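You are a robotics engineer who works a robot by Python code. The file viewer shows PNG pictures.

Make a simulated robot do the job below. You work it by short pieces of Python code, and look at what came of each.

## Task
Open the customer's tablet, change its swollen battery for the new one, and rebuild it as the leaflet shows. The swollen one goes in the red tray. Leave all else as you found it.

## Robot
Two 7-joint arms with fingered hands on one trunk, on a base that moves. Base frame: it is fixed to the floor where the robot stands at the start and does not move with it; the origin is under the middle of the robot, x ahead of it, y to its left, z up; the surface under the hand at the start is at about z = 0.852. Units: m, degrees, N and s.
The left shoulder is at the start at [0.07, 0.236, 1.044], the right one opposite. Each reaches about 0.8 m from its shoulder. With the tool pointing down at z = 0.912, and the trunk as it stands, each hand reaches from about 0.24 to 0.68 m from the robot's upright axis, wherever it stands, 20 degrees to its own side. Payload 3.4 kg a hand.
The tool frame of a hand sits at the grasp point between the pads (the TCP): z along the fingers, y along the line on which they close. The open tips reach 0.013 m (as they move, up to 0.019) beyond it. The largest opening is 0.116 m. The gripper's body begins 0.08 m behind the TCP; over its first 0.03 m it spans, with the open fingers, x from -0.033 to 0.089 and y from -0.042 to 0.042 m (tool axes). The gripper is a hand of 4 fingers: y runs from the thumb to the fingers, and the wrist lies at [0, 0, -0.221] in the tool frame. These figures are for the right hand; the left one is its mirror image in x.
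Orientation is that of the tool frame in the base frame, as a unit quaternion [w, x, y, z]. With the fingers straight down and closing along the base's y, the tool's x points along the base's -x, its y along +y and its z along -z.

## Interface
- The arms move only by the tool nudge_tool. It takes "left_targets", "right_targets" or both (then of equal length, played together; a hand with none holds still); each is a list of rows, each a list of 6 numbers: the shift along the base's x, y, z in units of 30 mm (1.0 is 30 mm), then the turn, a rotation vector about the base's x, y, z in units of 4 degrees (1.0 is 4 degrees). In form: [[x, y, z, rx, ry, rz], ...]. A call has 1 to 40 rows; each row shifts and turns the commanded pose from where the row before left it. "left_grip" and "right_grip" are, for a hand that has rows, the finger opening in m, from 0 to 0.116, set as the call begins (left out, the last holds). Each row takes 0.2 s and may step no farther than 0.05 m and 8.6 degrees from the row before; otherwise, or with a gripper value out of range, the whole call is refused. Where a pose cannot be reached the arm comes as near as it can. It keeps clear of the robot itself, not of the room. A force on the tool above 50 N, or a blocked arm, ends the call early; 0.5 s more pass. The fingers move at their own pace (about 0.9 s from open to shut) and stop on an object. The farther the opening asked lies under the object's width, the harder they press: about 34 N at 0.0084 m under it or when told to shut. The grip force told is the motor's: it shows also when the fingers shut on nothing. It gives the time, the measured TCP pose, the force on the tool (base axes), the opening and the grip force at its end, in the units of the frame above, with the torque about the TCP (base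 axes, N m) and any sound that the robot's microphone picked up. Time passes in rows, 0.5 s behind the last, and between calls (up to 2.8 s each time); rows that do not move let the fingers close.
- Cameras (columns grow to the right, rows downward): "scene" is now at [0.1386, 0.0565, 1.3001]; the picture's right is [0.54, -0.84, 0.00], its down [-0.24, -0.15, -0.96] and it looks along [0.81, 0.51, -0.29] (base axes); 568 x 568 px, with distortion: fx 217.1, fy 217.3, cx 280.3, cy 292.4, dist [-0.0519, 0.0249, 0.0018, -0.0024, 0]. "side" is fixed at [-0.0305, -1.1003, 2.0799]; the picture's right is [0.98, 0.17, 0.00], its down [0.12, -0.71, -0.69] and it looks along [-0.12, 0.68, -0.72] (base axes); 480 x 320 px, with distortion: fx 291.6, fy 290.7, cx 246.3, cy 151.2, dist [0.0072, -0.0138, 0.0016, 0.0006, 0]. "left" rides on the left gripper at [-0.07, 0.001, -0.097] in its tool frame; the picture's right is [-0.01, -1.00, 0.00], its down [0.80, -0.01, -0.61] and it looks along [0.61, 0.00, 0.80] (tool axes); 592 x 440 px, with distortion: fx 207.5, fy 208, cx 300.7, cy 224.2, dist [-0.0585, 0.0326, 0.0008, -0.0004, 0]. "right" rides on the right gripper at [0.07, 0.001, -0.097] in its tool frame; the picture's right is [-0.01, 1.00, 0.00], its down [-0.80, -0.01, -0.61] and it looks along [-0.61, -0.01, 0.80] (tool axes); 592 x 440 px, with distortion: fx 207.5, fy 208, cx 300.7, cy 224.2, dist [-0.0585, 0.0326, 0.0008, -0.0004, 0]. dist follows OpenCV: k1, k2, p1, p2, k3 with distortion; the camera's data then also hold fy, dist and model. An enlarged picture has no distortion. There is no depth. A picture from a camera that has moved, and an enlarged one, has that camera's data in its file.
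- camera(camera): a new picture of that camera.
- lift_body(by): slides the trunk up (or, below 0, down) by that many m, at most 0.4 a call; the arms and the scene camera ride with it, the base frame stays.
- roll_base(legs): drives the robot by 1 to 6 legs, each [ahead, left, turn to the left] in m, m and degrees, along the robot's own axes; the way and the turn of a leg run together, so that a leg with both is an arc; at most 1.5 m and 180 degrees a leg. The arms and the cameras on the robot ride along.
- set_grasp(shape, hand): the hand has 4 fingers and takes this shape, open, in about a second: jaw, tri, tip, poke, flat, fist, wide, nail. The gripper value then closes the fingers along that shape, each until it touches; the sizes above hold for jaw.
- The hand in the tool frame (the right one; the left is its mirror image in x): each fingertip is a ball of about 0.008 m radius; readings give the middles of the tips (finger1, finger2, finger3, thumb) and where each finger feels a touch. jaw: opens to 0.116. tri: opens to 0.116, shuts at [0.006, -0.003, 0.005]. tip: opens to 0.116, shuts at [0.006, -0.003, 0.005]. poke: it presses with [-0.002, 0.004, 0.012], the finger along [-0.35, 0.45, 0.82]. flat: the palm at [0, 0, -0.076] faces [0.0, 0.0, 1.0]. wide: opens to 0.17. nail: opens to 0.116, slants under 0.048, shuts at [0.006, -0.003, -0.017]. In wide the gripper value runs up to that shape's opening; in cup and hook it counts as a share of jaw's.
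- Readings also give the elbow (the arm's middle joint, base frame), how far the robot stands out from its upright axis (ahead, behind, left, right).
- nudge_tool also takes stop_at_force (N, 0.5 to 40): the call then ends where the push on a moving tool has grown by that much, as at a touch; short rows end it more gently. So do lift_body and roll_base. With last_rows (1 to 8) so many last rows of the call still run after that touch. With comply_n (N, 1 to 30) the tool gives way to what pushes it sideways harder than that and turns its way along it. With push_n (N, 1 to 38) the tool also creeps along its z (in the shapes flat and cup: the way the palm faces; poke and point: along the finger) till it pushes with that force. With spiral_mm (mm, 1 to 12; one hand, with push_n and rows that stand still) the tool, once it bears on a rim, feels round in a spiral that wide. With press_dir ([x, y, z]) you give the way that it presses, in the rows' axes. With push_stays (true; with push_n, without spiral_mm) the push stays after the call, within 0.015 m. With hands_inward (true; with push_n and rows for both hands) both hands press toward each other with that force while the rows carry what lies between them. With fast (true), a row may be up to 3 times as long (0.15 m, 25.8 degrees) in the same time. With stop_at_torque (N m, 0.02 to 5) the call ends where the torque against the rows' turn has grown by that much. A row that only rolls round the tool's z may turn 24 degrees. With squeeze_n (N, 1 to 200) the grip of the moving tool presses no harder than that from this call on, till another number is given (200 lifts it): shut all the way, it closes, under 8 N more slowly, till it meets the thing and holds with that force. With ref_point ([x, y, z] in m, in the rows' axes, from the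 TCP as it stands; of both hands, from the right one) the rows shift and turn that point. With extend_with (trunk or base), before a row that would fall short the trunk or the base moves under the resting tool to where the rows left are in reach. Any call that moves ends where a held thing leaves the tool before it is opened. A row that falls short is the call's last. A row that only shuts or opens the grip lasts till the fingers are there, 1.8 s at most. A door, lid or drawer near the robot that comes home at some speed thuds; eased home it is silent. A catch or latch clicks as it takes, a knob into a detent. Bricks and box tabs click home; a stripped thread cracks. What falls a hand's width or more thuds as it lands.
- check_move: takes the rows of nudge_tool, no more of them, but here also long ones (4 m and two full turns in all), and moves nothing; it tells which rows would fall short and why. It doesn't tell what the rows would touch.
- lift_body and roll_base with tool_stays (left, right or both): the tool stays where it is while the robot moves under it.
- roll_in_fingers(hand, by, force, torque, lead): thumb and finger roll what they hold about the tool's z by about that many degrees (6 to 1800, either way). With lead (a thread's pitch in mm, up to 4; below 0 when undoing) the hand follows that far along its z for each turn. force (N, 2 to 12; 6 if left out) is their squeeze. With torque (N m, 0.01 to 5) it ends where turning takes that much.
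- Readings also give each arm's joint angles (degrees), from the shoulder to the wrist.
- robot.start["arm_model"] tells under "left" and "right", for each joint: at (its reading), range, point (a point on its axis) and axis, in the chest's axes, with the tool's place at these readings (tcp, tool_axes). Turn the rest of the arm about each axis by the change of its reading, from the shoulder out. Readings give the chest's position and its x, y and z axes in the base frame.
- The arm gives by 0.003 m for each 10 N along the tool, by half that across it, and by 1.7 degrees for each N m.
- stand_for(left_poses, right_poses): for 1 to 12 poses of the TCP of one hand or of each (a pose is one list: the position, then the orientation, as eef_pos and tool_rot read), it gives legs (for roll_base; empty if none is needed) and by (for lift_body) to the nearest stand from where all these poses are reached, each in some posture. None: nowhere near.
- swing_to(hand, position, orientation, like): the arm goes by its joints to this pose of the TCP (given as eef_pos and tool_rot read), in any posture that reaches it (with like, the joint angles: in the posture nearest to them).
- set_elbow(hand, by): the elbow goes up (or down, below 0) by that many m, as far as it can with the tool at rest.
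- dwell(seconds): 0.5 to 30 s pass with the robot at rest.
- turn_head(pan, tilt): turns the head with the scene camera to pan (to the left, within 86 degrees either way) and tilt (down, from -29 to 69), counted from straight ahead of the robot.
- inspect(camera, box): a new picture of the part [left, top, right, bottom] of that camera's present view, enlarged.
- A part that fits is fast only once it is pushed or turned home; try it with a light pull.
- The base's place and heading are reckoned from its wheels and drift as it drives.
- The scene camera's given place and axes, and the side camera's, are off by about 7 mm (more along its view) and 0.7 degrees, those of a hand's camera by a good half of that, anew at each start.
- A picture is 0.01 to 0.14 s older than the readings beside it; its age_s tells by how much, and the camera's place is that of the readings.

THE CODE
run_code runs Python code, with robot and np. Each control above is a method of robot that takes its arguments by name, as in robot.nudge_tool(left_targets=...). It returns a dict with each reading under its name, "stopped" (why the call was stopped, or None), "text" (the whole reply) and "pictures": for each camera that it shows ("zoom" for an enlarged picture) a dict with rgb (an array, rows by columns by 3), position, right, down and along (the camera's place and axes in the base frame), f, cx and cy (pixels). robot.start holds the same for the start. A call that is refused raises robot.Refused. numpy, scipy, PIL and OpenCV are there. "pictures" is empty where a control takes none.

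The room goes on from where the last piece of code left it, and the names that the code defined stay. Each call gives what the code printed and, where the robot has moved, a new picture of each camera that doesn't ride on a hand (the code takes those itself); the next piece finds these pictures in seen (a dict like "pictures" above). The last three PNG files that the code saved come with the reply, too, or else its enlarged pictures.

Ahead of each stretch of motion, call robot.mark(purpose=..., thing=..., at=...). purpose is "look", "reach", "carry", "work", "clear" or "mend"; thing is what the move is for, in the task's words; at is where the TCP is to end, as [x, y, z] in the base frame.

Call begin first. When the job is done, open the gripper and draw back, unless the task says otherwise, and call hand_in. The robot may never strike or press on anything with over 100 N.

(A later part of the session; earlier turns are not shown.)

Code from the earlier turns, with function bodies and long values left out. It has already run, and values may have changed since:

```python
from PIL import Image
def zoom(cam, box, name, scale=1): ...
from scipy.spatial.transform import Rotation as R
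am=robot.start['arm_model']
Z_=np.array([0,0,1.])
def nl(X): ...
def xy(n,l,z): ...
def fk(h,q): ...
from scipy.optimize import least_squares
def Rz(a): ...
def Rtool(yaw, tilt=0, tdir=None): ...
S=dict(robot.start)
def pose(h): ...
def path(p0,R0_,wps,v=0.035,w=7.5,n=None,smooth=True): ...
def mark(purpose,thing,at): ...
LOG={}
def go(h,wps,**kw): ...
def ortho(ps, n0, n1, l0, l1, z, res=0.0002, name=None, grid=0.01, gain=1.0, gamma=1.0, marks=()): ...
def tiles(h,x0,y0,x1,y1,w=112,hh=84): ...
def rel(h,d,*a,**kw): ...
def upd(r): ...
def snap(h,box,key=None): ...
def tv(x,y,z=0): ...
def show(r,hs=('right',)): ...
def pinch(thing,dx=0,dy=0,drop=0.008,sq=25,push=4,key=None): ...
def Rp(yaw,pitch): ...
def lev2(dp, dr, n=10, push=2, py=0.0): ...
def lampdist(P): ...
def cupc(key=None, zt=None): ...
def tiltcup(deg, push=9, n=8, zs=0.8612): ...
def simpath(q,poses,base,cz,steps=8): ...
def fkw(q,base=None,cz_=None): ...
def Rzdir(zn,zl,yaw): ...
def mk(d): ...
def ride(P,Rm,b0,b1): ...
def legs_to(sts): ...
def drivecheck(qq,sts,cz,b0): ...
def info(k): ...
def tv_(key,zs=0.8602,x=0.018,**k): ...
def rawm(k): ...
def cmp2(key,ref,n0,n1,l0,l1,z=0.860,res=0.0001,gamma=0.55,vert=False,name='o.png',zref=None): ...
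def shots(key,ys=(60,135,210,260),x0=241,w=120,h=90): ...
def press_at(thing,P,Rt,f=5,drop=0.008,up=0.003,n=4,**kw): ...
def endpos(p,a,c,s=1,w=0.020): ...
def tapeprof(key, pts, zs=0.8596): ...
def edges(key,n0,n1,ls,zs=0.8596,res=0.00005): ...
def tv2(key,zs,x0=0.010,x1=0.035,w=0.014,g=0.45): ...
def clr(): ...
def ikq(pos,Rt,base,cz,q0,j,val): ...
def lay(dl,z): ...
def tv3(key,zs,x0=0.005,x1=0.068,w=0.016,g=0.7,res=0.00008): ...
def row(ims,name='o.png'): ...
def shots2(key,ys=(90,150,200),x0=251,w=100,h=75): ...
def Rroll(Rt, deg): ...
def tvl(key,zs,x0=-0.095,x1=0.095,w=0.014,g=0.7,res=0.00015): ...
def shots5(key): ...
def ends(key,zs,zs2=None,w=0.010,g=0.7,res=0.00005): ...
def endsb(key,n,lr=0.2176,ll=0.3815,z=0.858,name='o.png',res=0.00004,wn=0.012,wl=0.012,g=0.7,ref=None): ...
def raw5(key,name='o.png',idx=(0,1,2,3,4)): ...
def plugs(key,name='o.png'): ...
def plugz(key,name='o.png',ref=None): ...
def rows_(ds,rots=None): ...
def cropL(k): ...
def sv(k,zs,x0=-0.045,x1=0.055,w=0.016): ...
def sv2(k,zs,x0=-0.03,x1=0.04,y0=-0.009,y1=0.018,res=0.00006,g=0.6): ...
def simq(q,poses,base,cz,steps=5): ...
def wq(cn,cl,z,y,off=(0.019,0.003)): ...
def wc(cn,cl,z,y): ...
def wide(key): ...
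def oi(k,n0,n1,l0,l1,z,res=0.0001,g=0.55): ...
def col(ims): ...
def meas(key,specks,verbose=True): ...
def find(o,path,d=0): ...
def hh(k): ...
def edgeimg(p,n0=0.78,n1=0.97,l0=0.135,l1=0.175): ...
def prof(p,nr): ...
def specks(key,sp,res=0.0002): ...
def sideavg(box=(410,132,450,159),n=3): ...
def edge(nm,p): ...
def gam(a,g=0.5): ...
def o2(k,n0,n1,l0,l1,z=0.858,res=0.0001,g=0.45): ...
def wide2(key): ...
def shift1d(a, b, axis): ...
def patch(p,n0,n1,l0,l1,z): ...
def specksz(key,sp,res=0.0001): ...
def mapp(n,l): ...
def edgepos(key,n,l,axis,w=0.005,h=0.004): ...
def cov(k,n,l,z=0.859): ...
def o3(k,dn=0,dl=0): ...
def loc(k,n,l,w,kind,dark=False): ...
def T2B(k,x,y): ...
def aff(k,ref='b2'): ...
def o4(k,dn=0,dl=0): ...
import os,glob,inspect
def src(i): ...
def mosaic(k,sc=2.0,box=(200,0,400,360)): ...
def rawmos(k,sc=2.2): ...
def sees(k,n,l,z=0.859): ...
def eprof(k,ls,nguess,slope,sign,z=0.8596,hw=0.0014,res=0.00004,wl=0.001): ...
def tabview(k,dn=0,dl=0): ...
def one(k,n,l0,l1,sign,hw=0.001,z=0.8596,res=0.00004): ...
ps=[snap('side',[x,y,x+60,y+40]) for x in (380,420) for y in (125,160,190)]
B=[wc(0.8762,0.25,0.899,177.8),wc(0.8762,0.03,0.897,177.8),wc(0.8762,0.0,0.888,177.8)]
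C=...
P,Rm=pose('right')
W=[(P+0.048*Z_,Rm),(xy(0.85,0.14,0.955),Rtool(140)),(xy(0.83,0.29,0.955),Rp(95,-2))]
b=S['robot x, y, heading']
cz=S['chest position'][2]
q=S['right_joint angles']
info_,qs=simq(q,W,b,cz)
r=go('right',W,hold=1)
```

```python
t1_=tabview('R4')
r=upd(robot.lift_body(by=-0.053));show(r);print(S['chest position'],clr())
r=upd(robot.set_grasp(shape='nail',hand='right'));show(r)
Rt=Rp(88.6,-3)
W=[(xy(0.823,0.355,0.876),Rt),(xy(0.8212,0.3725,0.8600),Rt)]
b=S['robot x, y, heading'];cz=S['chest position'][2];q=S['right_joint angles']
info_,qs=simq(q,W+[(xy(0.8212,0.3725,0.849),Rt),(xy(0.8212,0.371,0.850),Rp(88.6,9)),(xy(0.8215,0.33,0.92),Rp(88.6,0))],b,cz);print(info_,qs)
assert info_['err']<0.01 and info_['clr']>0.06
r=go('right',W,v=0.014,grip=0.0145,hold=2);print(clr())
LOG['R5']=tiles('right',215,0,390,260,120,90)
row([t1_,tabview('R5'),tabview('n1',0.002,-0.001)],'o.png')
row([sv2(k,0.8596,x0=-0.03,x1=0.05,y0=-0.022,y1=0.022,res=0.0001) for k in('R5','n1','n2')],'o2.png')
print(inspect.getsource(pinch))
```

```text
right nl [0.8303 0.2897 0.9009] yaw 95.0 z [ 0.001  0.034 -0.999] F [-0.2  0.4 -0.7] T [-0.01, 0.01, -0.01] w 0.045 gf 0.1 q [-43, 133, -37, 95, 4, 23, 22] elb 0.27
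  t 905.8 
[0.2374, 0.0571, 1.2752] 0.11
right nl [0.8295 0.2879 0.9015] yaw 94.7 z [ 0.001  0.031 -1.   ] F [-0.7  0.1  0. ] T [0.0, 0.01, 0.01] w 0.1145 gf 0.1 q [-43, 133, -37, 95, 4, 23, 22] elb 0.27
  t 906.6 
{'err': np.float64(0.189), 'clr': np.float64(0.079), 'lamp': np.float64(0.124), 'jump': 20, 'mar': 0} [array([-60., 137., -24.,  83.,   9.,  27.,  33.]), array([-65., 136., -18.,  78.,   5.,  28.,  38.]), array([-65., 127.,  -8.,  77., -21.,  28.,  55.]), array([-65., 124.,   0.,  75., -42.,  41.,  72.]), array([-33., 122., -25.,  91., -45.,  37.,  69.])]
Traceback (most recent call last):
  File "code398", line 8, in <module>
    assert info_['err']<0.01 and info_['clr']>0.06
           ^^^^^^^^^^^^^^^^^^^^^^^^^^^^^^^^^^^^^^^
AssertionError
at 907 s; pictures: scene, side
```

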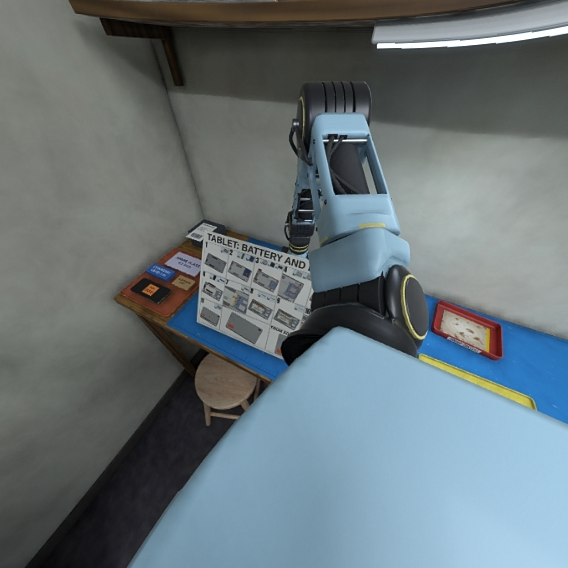

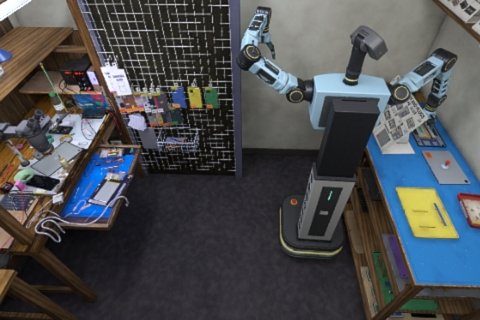

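```python
P,Rm=pose('right')
for czz in (1.245,1.225,1.2,1.177):
    qq=np.array(q,float)
    for c_ in np.linspace(cz,czz,5)[1:]:
        B_=Rz(b[2]);rg=np.array(am['right']['range']);lo=rg[:,0]+1;hi=rg[:,1]-1;pl_=B_.T@(P-[b[0],b[1],c_]);Rl=B_.T@Rm;ref=qq.copy()
        def f(x):
            p,Rr,_=fk('right',x);return np.r_[(p-pl_)*10,R.from_matrix(Rr@Rl.T).as_rotvec()*2,(x-ref)*2e-4]
        qq=least_squares(f,qq,bounds=(lo,hi),max_nfev=20).x
    print(czz,qq.round(0),simq(qq,W+[(xy(0.8212,0.3725,0.849),Rt),(xy(0.8212,0.371,0.850),Rp(88.6,9)),(xy(0.8215,0.33,0.92),Rp(88.6,0))],b,czz))
print(am['right']['range'])
print(robot.check_move(right_targets=path(P,Rm,W+[(xy(0.8212,0.3725,0.849),Rt),(xy(0.8212,0.371,0.850),Rp(88.6,9))],v=0.01,w=3))['text'][:500])
```

```text
1.245 [-39. 138. -41.  98.   5.  26.  23.] ({'err': np.float64(0.017), 'clr': np.float64(0.069), 'lamp': np.float64(0.136), 'jump': 36, 'mar': 0}, [array([-53., 140., -29.,  87.,   9.,  29.,  33.]), array([-59., 140., -24.,  82.,  10.,  29.,  34.]), array([-62., 139., -23.,  81.,  10.,  29.,  34.]), array([-65., 127.,  -1.,  71., -37.,  47.,  68.]), array([-27., 126., -30.,  94., -40.,  38.,  66.])])
1.225 [-35. 140. -43. 100.   5.  28.  23.] ({'err': np.float64(0.001), 'clr': np.float64(0.064), 'lamp': np.float64(0.16), 'jump': 12, 'mar': 1}, [array([-49., 141., -31.,  89.,  10.,  30.,  33.]), array([-55., 141., -27.,  84.,  10.,  31.,  34.]), array([-57., 141., -26.,  83.,  10.,  30.,  34.]), array([-64., 141., -19.,  72.,  -6.,  44.,  51.]), array([-36., 141., -36.,  95.,  -8.,  35.,  44.])])
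1.2 [-32. 143. -46. 101.   5.  31.  23.] ({'err': np.float64(0.0), 'clr': np.float64(0.058), 'lamp': np.float64(0.179), 'jump': 9, 'mar': 0}, [array([-45., 144., -34.,  91.,  10.,  32.,  33.]), array([-50., 144., -30.,  87.,  10.,  33.,  34.]), array([-52., 143., -29.,  86.,  10.,  32.,  34.]), array([-61., 146., -25.,  75.,   1.,  46.,  47.]), array([-34., 146., -39.,  96.,  -0.,  37.,  39.])])
1.177 [-28. 146. -48. 102.   5.  34.  23.] ({'err': np.float64(0.0), 'clr': np.float64(0.056), 'lamp': np.float64(0.186), 'jump': 9, 'mar': 0}, [array([-41., 146., -37.,  92.,   9.,  35.,  33.]), array([-46., 145., -33.,  88.,  10.,  35.,  35.]), array([-48., 144., -32.,  88.,  10.,  34.,  35.]), array([-56., 146., -26.,  77.,  -2.,  47.,  48.]), array([-29., 146., -40.,  97.,  -6.,  40.,  43.])])
[[-66.0, 170.0], [-23.0, 147.0], [-147.0, 147.0], [2.0, 144.0], [-164.0, 164.0], [-115.0, 115.0], [-172.0, 172.0]]
every row is in reach
right fingertips at the last pose, as now bent (base frame): [[0.688, 0.473, 0.848], [0.683, 0.51, 0.842], [0.811, 0.529, 0.842], [0.818, 0.492, 0.848]]
at 907 s; pictures: scene, side
```

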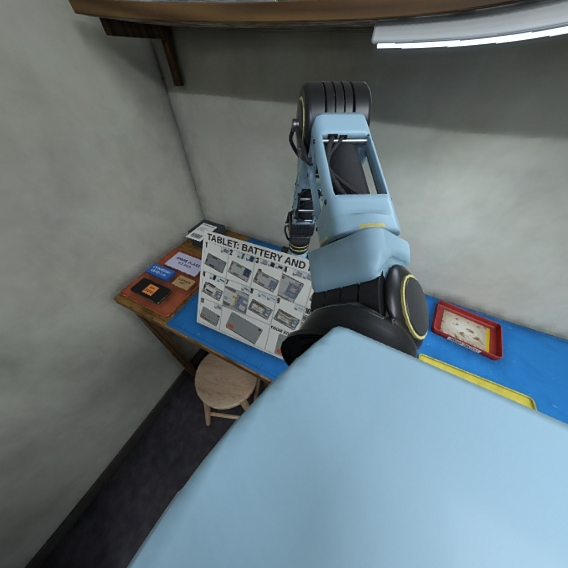

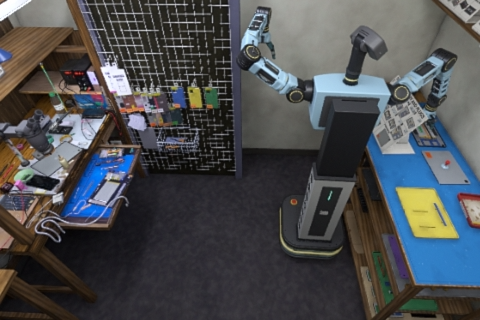

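```python
W=[(xy(0.8212,0.3725,0.9115),Rt)]
print(simq(q,W,b,cz))
r=go('right',W,v=0.022,grip=0.0145,hold=1);print(clr())
assert S['right_gripper_width']<0.02 and abs(pose('right')[0][2]-0.9115)<0.002
r=upd(robot.lift_body(by=-0.05));show(r);print(S['chest position'],clr())
LOG['R5']=tiles('right',215,0,390,260,120,90)
row([t1_,tabview('R5'),tabview('n1',0.002,-0.001)],'o.png')
row([sv2(k,0.8596,x0=-0.03,x1=0.05,y0=-0.022,y1=0.022,res=0.0001) for k in('R5','n1','n2')],'o2.png')
```

```text
({'err': np.float64(0.0), 'clr': np.float64(0.101), 'lamp': np.float64(0.142), 'jump': 4, 'mar': 5}, [array([-55., 141., -27.,  84.,   9.,  31.,  35.])])
right nl [0.8212 0.3738 0.9101] yaw 88.7 z [ 0.001  0.053 -0.999] F [ 0.2 -0.5  0.1] T [0.0, 0.01, 0.0] w 0.0156 gf 0.0 q [-51, 135, -24, 84, -3, 30, 43] elb 0.25
  t 908.5 
0.105
right nl [0.8221 0.3741 0.8613] yaw 88.7 z [ 0.001  0.056 -0.998] F [-0.2 -0.4  0.1] T [-0.03, 0.0, -0.01] w 0.0142 gf 0.1 q [-50, 136, -24, 84, -4, 30, 43] elb 0.20
  t 909.7 
[0.2384, 0.0566, 1.2251] 0.081
at 910 s; pictures: scene, side, o.png, o2.png
```

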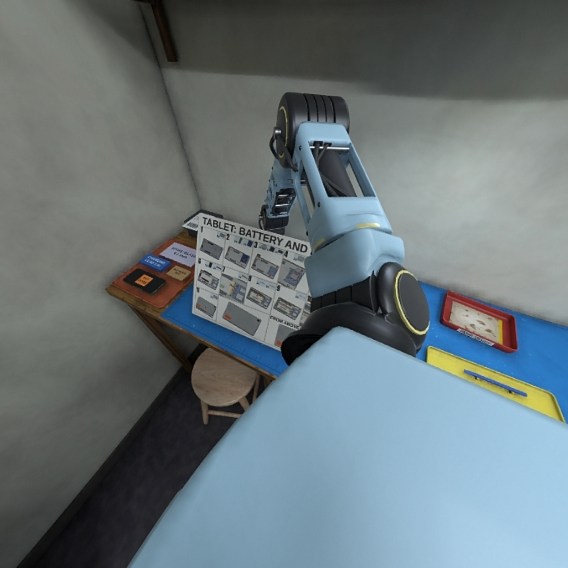

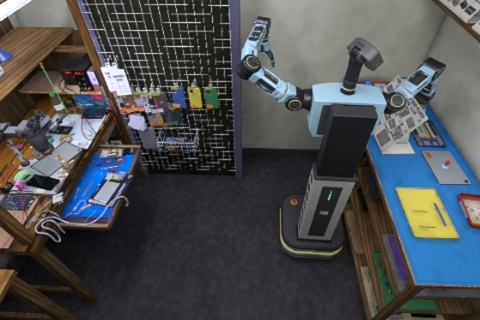

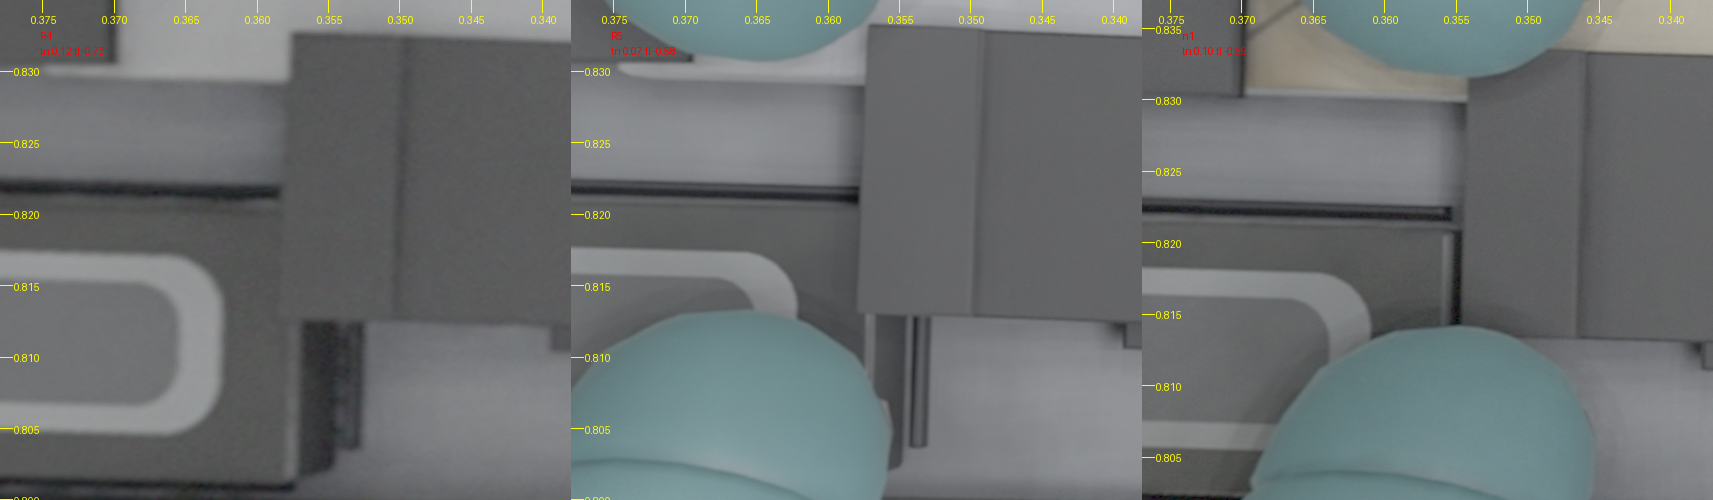

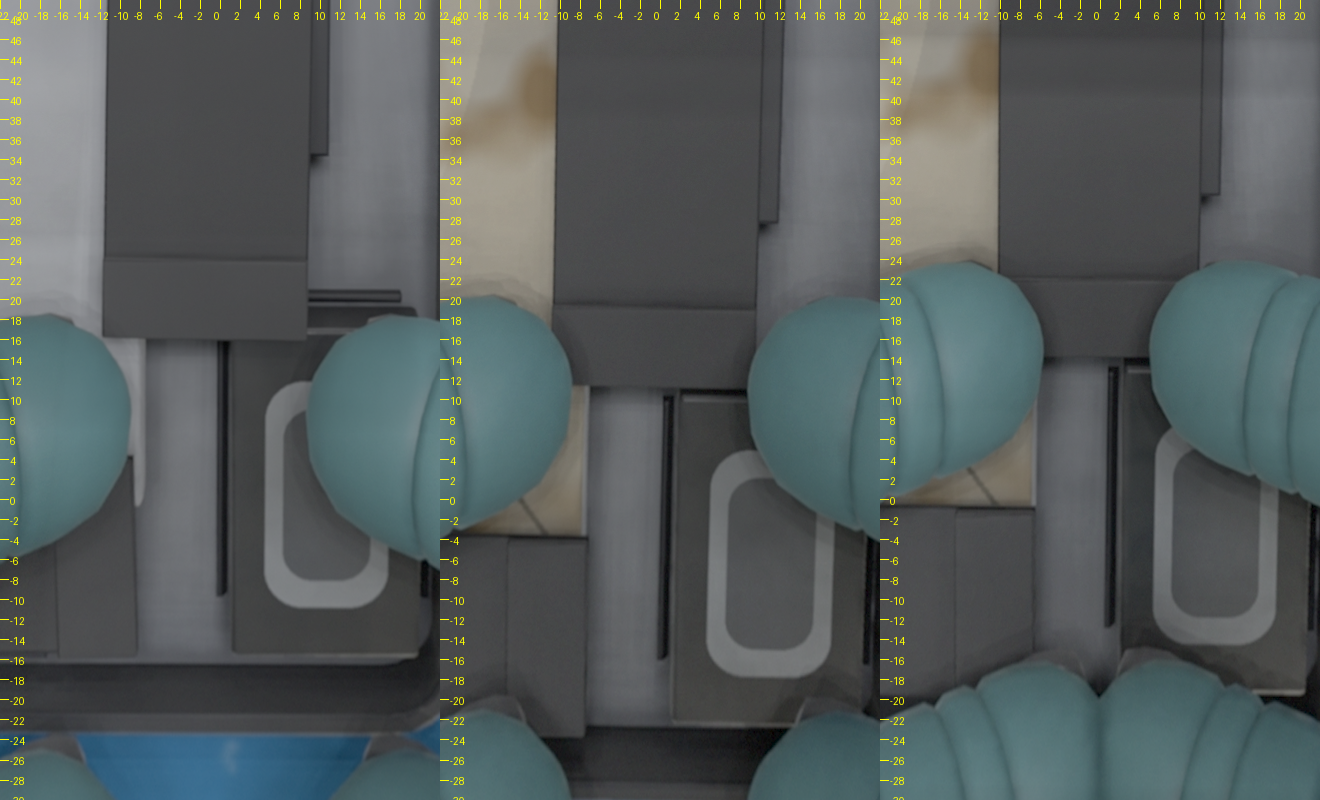

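```python
mark('mend','near tape, peel it to lay it again',pose('right')[0]+tv(0.002,-0.0014,-0.011))
r=rel('right',tv(0.002,-0.0013,-0.005),3)
pinch('near tape',drop=0.009,sq=7,push=3)
r=upd(robot.nudge_tool(right_targets=[[0]*6]*4,right_grip=0.0,squeeze_n=12,push_n=3));show(r);print(S['right_fingertips'])
LOG['R6']=tiles('right',215,0,390,260,120,90)
row([sv2(k,0.8596,x0=-0.03,x1=0.05,y0=-0.022,y1=0.022,res=0.0001) for k in('R6','n2','n4')],'o2.png')
Image.new('RGB',(8,8)).save('o.png')
```

```text
right nl [0.8222 0.3717 0.8557] yaw 88.8 z [ 0.001  0.054 -0.999] F [-1.1  0.2  0.8] T [-0.03, -0.01, 0.0] w 0.0142 gf 0.0 q [-51, 133, -22, 84, -8, 30, 45] elb 0.20
  t 910.6 
right nl [0.823  0.3712 0.8521] yaw 88.7 z [-0.     0.055 -0.998] F [-0.4 -0.2  0.4] T [-0.01, 0.04, -0.04] w 0.0144 gf 0.0 q [-52, 133, -22, 83, -8, 29, 45] elb 0.20
  t 912.2 right_touch: [[0.0138, 0.013, -0.0088], -, -, -] | stopped in row 6 (right hand): the force on the tool changed by as much as was asked
right nl [0.8226 0.3711 0.8517] yaw 88.7 z [-0.     0.055 -0.998] F [-0.2  0.4  3.8] T [-0.07, -0.03, -0.05] w 0.0144 gf 0.0 q [-52, 133, -21, 83, -8, 29, 45] elb 0.19
  t 913.1 right_mean force: [0.01, 0.47, 2.29] | right_touch: [[0.0143, 0.0114, -0.0089], -, -, -]
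right nl [0.823  0.3711 0.852 ] yaw 88.6 z [ 0.001  0.054 -0.999] F [-0.  -0.2  3.1] T [-0.07, -0.01, -0.02] w 0.0065 gf 7.1 q [-52, 133, -21, 83, -8, 29, 45] elb 0.20
  t 914.4 right_mean force: [-0.3, -0.09, 3.1] | right_touch: [[0.0209, 0.009, -0.0094], -, -, [0.0166, -0.0104, -0.0093]]
[[0.0188, 0.012, -0.0167], [-0.0191, 0.0063, -0.0195], [-0.0192, -0.006, -0.0192], [0.0189, -0.013, -0.0168]]
right nl [0.823  0.3711 0.8521] yaw 88.6 z [ 0.     0.055 -0.999] F [0.3 0.8 3.4] T [-0.01, 0.03, -0.04] w 0.0067 gf 11.8 q [-52, 133, -21, 83, -8, 29, 46] elb 0.20
  t 915.4 right_mean force: [-0.06, 0.15, 2.92] | right_touch: [[0.0211, 0.0091, -0.0094], -, -, [0.0172, -0.0103, -0.0092]]
[[0.0188, 0.0122, -0.0176], [-0.0187, 0.0059, -0.0199], [-0.0192, -0.0065, -0.0193], [0.0189, -0.013, -0.0168]]
at 915 s; pictures: scene, side, o2.png, o.png
```

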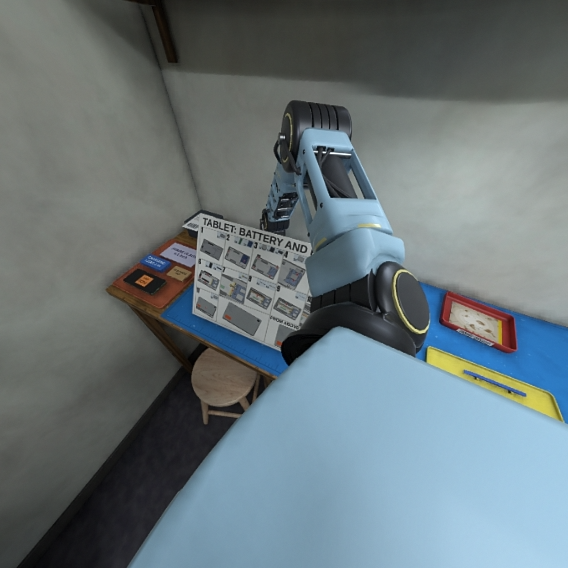

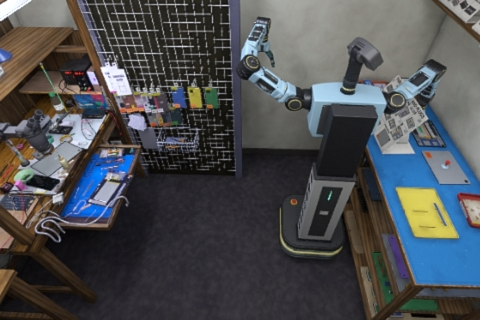

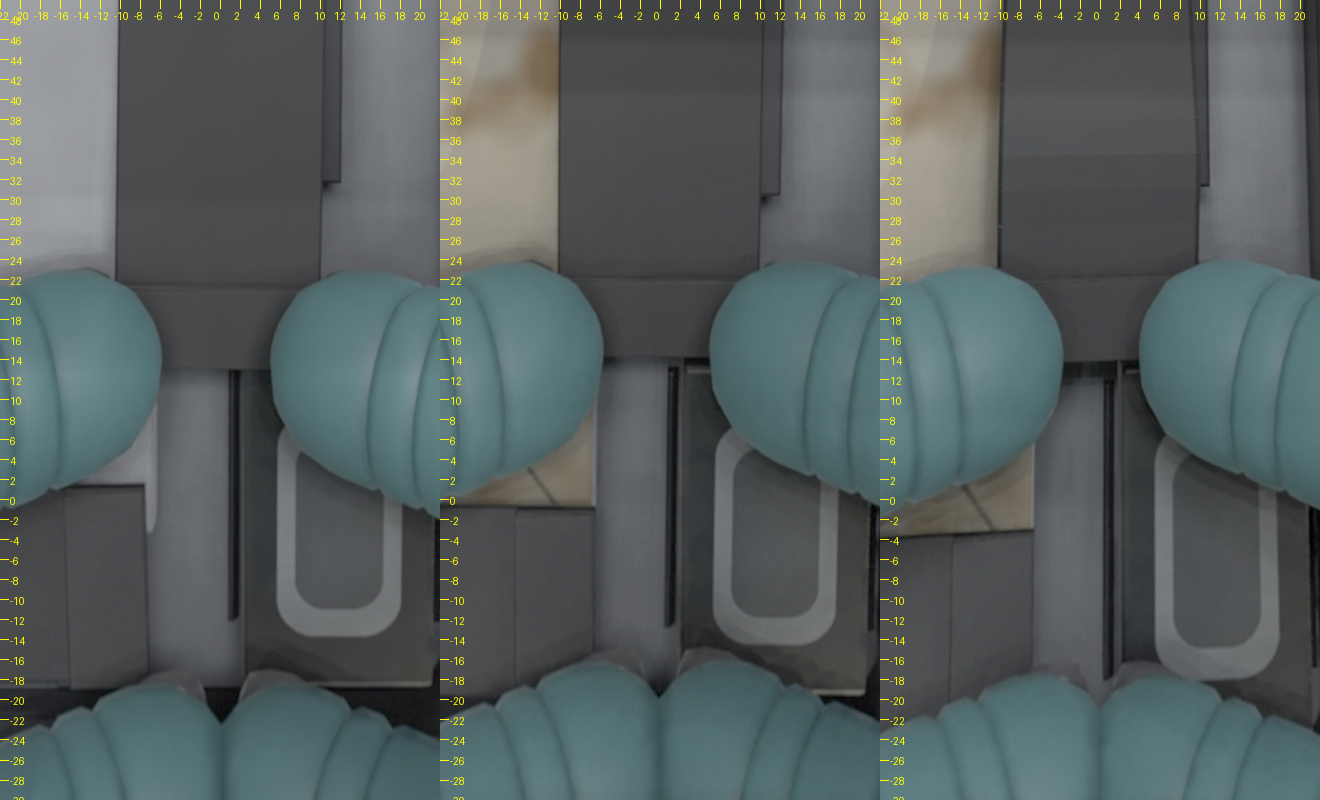

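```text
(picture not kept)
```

```python
Rm=pose('right')[1];ax=np.cross(Rm[:,0],Z_);ax/=np.linalg.norm(ax);ar=np.cross(Rm[:,1],Z_);ar/=np.linalg.norm(ar)
print(robot.check_move(right_targets=[[0,0,0]+[float(a) for a in (ax*11+ar*4)/6/4]]*6)['text'][:120])
r=upd(robot.nudge_tool(right_targets=[[0]*6],right_grip=0.0,squeeze_n=14,push_n=3))
lev2(7,4,n=11)
print(clr())
LOG['R7']=tiles('right',215,0,390,260,120,90)
row([sv2(k,0.8596,x0=-0.03,x1=0.05,y0=-0.022,y1=0.022,res=0.0001) for k in('R7','n3','n4')],'o2.png')
```

```text
every row is in reach
right fingertips at the last pose, as now bent (base frame): [[0.742, 0.484, 0.872], [0.742, 0.522
right nl [0.8221 0.3706 0.8497] yaw 88.4 z [-0.075 -0.064 -0.995] F [ 0.7 -0.8  0.8] T [-0.01, 0.0, 0.02] w 0.0059 gf 13.5 q [-59, 134, -17, 73, -7, 42, 46] elb 0.18
  t 918.5 right_mean force: [0.81, -0.95, 1.51] | right_touch: [[0.0221, 0.0088, -0.0071], -, -, [0.0194, -0.0107, -0.0104]]
[[0.0196, 0.012, -0.0172], [-0.0187, 0.0059, -0.0199], [-0.019, -0.0048, -0.0199], [0.0193, -0.0119, -0.0178]] [-0.0099  0.0017  0.02  ]
0.082
at 919 s; pictures: scene, side, o2.png
```

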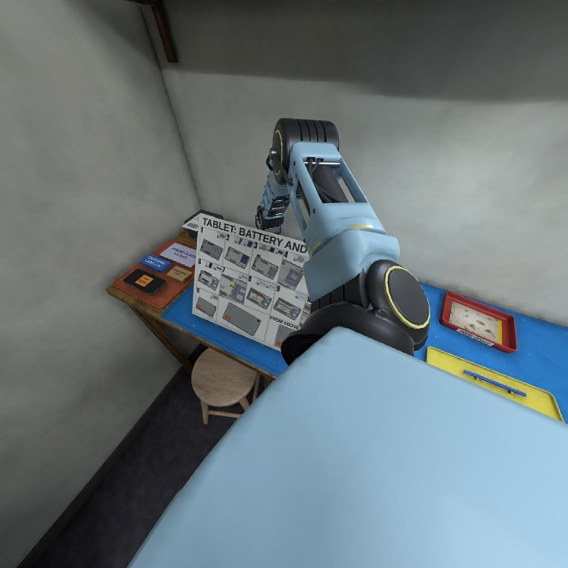

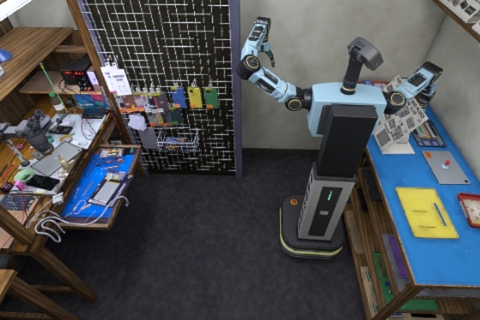

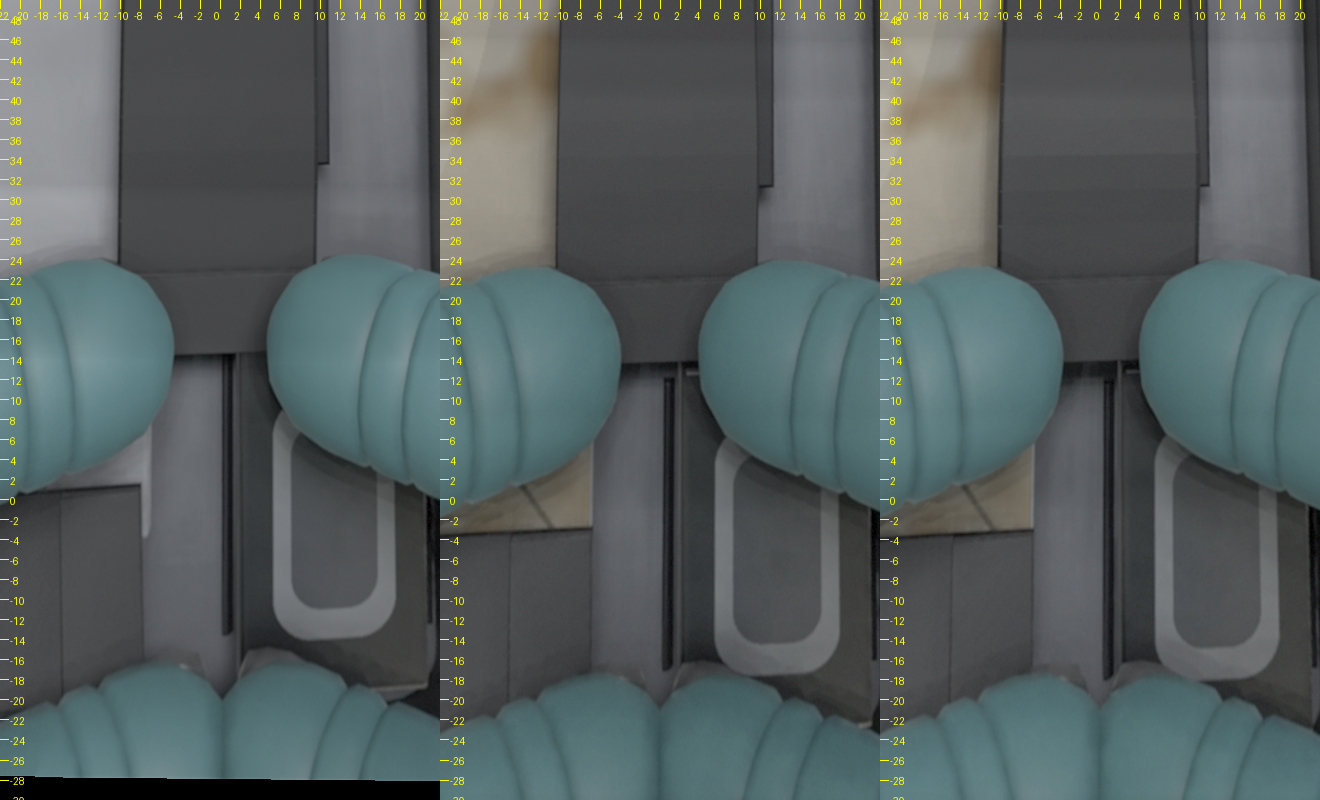

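```python
lev2(3.5,0.0,n=6)
print(clr())
LOG['R8']=tiles('right',215,0,390,260,120,90)
row([sv2(k,0.8596,x0=-0.03,x1=0.05,y0=-0.022,y1=0.022,res=0.0001) for k in('R8','R7','n4')],'o2.png')
```

```text
right nl [0.8218 0.3702 0.8503] yaw 88.3 z [-0.068 -0.121 -0.99 ] F [-0.4 -1.   2.1] T [0.03, 0.01, -0.02] w 0.0056 gf 14.0 q [-62, 136, -16, 71, -7, 46, 48] elb 0.17
  t 920.4 right_mean force: [0.27, 0.21, 2.04] | right_touch: [[0.0226, 0.0087, -0.0081], -, -, [0.0198, -0.0109, -0.0092]]
[[0.0196, 0.012, -0.0172], [-0.0187, 0.0051, -0.0195], [-0.019, -0.0048, -0.0199], [0.0193, -0.0119, -0.0178]] [ 0.0312  0.0049 -0.02  ]
0.078
at 920 s; pictures: scene, side, o2.png
```

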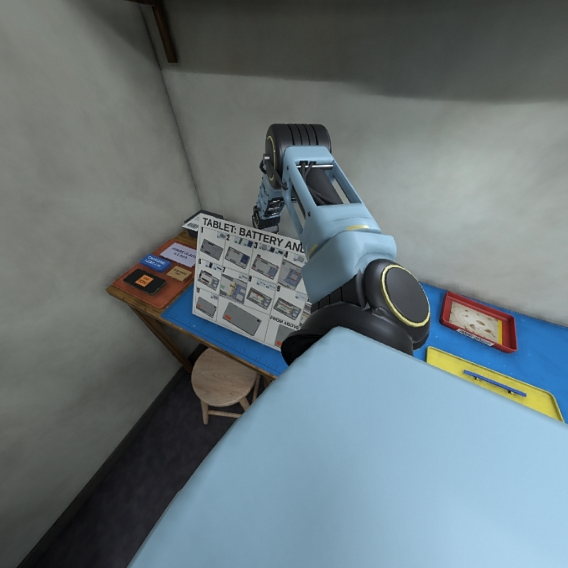

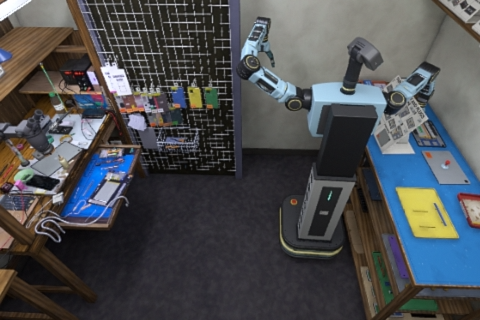

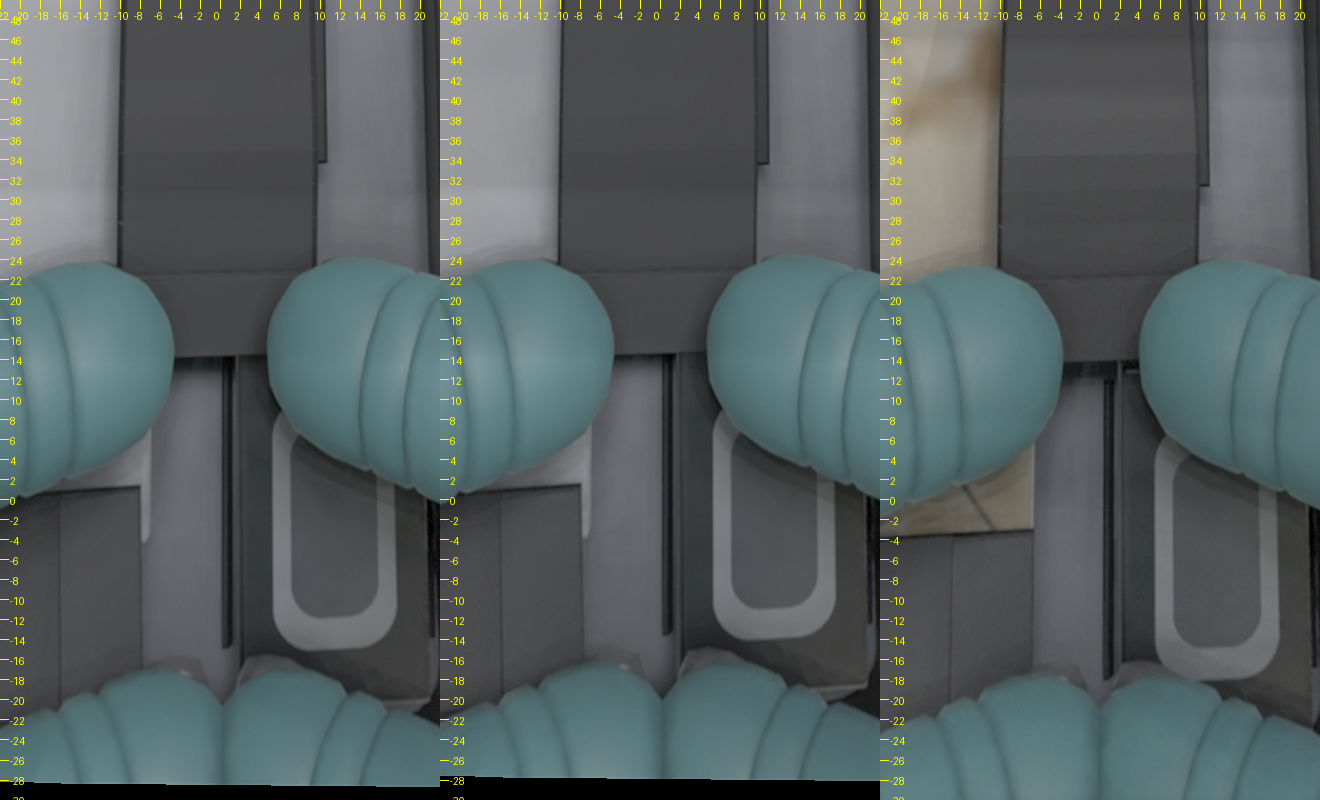

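```python
r=rel('right',tv(0.002,0,0.008),6,hold=2,stop_at_force=7);print(S['right_fingertips'],clr())
LOG['R9']=tiles('right',215,0,390,260,120,90)
row([sv2(k,0.8596,x0=-0.03,x1=0.07,y0=-0.022,y1=0.022,res=0.0001) for k in('R9','n5')],'o2.png')
p=zoom('side',[405,118,453,150],'o3.png',2)
```

```text
right nl [0.8219 0.3674 0.8566] yaw 88.3 z [-0.069 -0.123 -0.99 ] F [-0.7 -1.  -0.1] T [0.03, 0.02, 0.0] w 0.0056 gf 14.0 q [-58, 133, -15, 72, -14, 47, 52] elb 0.18
  t 922.1 right_mean force: [0.28, -0.41, -0.52] | right_touch: [[0.0222, 0.0086, -0.0082], -, -, [0.02, -0.0114, -0.01]]
[[0.0196, 0.012, -0.0172], [-0.0188, 0.006, -0.0193], [-0.019, -0.0048, -0.0199], [0.0193, -0.0119, -0.0178]] 0.084
at 922 s; pictures: scene, side, o2.png, o3.png
```

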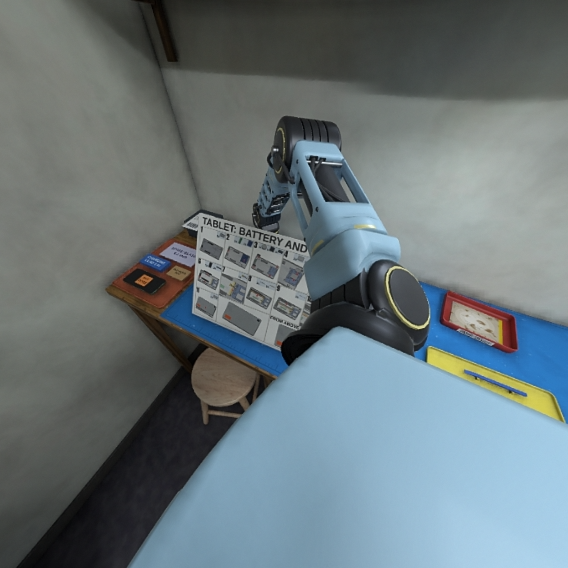

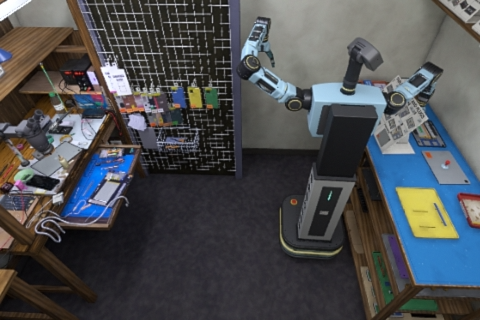

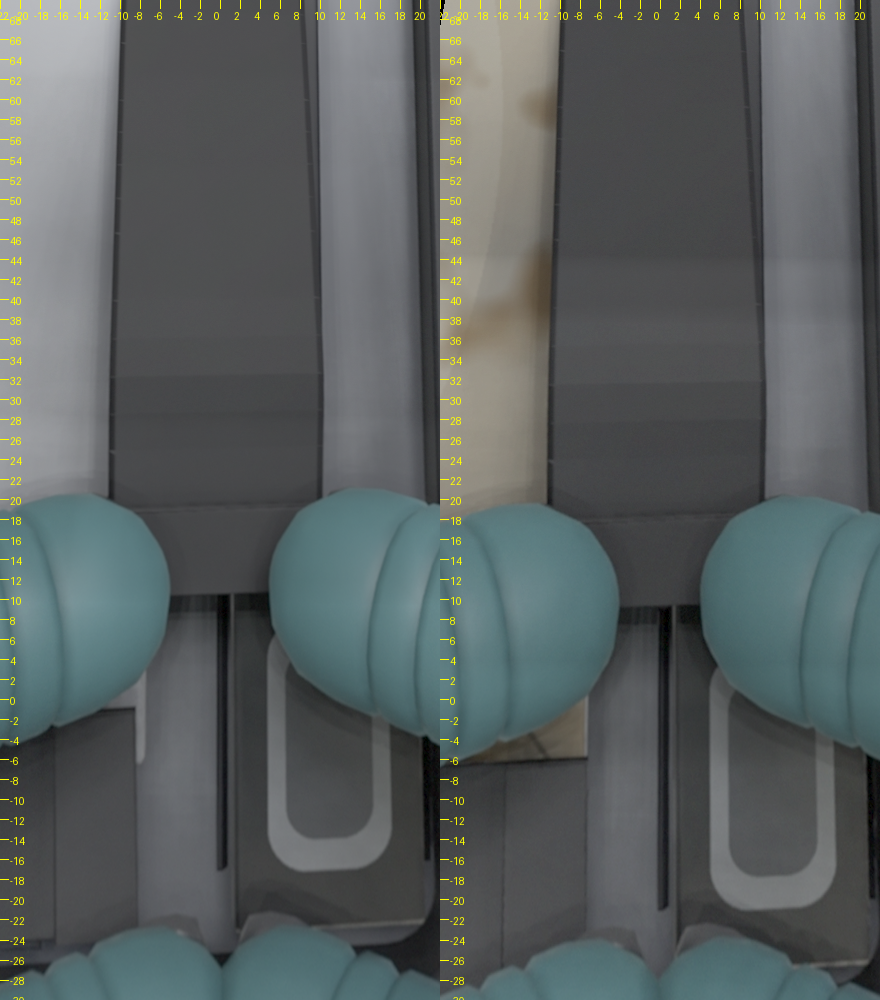

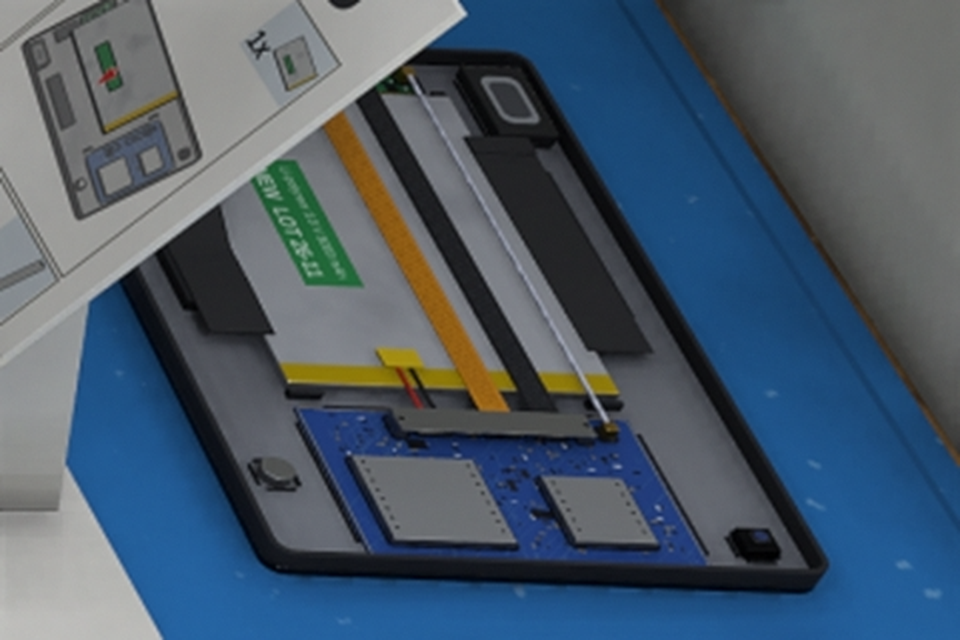

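```python
W=[(xy(0.8218,0.352,0.890),Rp(88.5,4)),(xy(0.8212,0.322,0.927),Rp(88.5,-1))]
b=S['robot x, y, heading'];cz=S['chest position'][2];q=S['right_joint angles']
print(simq(q,W,b,cz))
r=go('right',W,v=0.007,w=1.5,hold=2,stop_at_force=4);print(S['right_fingertips'],clr())
LOG['R10']=tiles('right',200,0,400,260,120,90)
ortho(LOG['R10'],0.785,0.865,0.22,0.39,0.8596,0.00013,'o2.png',gamma=0.6,grid=0.005)
p=zoom('side',[405,118,453,150],'o3.png',2)
```

```text
({'err': np.float64(0.0), 'clr': np.float64(0.089), 'lamp': np.float64(0.149), 'jump': 9, 'mar': 8}, [array([-46., 137., -25.,  85., -16.,  39.,  54.]), array([-29., 138., -37.,  97., -16.,  34.,  49.])])
right nl [0.8198 0.323  0.9292] yaw 88.6 z [-0.004  0.009 -1.   ] F [ 0.3 -1.   0.6] T [-0.01, 0.0, 0.0] w 0.0055 gf 13.9 q [-25, 135, -36, 97, -23, 36, 54] elb 0.26
  t 926.1 right_mean force: [-0.1, 0.37, -0.21] | right_touch: [[0.0207, 0.0089, -0.008], -, -, [0.02, -0.0106, -0.0095]]
[[0.0196, 0.012, -0.0172], [-0.0188, 0.006, -0.0193], [-0.019, -0.0048, -0.0199], [0.0193, -0.0119, -0.0178]] 0.112
at 926 s; pictures: scene, side, o2.png, o3.png
```

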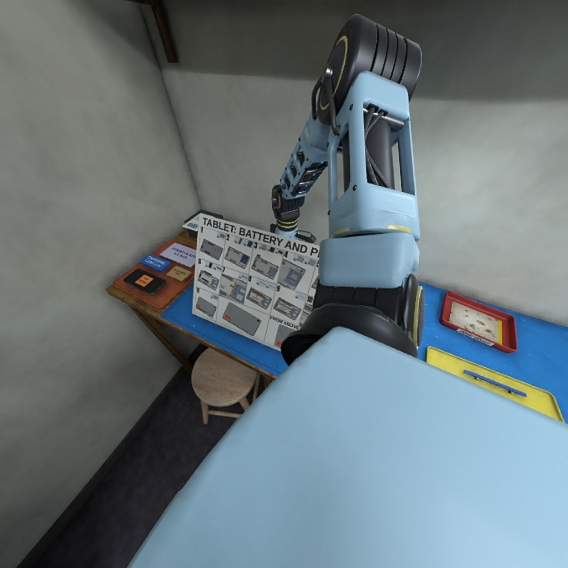

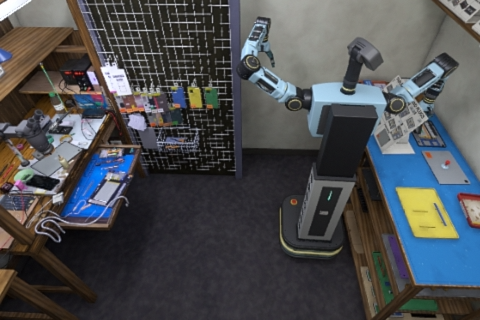

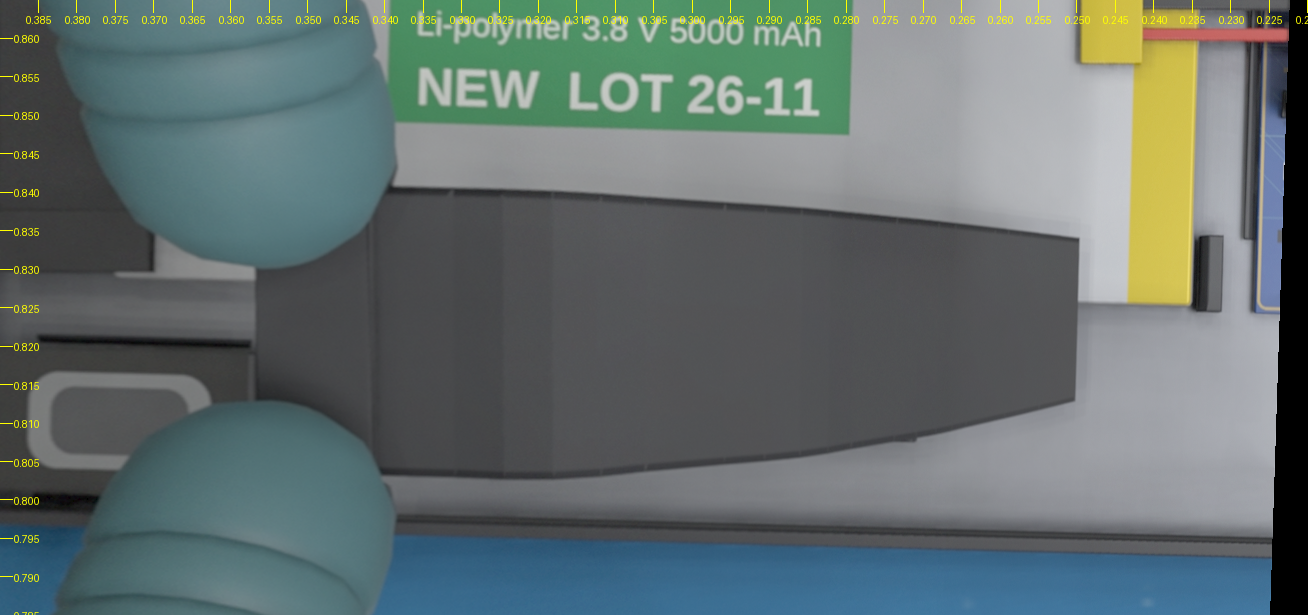

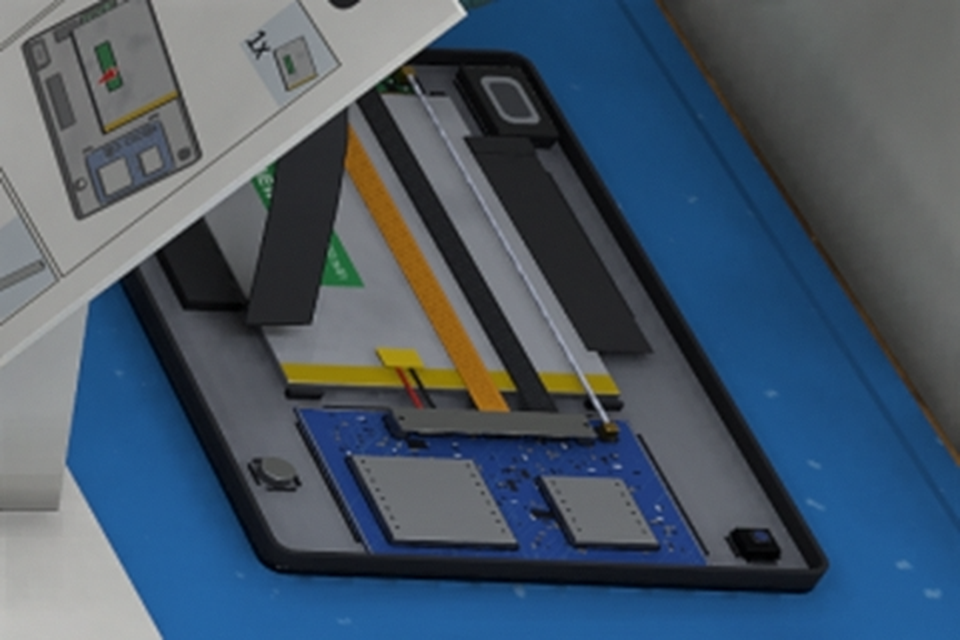

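```python
def Rpr(yaw,pitch,roll):
    Rt=Rp(yaw,pitch);ar=np.cross(Rt[:,1],Z_);ar/=np.linalg.norm(ar);return R.from_rotvec(ar*np.radians(roll)).as_matrix()@Rt
Rt=Rpr(88.6,-1,3.2);print(nl(Rt[:,2]))
mark('carry','near tape, laid again clear of the speaker',xy(0.8215,0.3690,0.853))
r=go('right',[(xy(0.8203,0.3265,0.9225),Rt),(xy(0.8205,0.3320,0.9150),Rt)],v=0.004,w=1.5,hold=2);print(S['right_fingertips'],clr())
LOG['R11']=tiles('right',200,0,400,260,120,90)
ortho(LOG['R11'],0.785,0.865,0.22,0.39,0.8596,0.00013,'o2.png',gamma=0.6,grid=0.005)
p=zoom('side',[405,118,453,150],'o3.png',2)
```

```text
[-0.0554  0.0188 -0.9983]
right nl [0.8239 0.3308 0.9156] yaw 88.7 z [-0.05   0.023 -0.998] F [-0.2  0.4 -0.1] T [0.0, 0.01, 0.02] w 0.0055 gf 14.0 q [-28, 130, -33, 92, -23, 38, 52] elb 0.24
  t 927.9 right_mean force: [-0.44, 0.03, 0.17] | right_touch: [[0.0211, 0.0084, -0.0082], -, -, [0.02, -0.0112, -0.0093]]
[[0.0196, 0.012, -0.0172], [-0.0188, 0.006, -0.0193], [-0.019, -0.0048, -0.0199], [0.0193, -0.0119, -0.0178]] 0.117
at 928 s; pictures: scene, side, o2.png, o3.png
```

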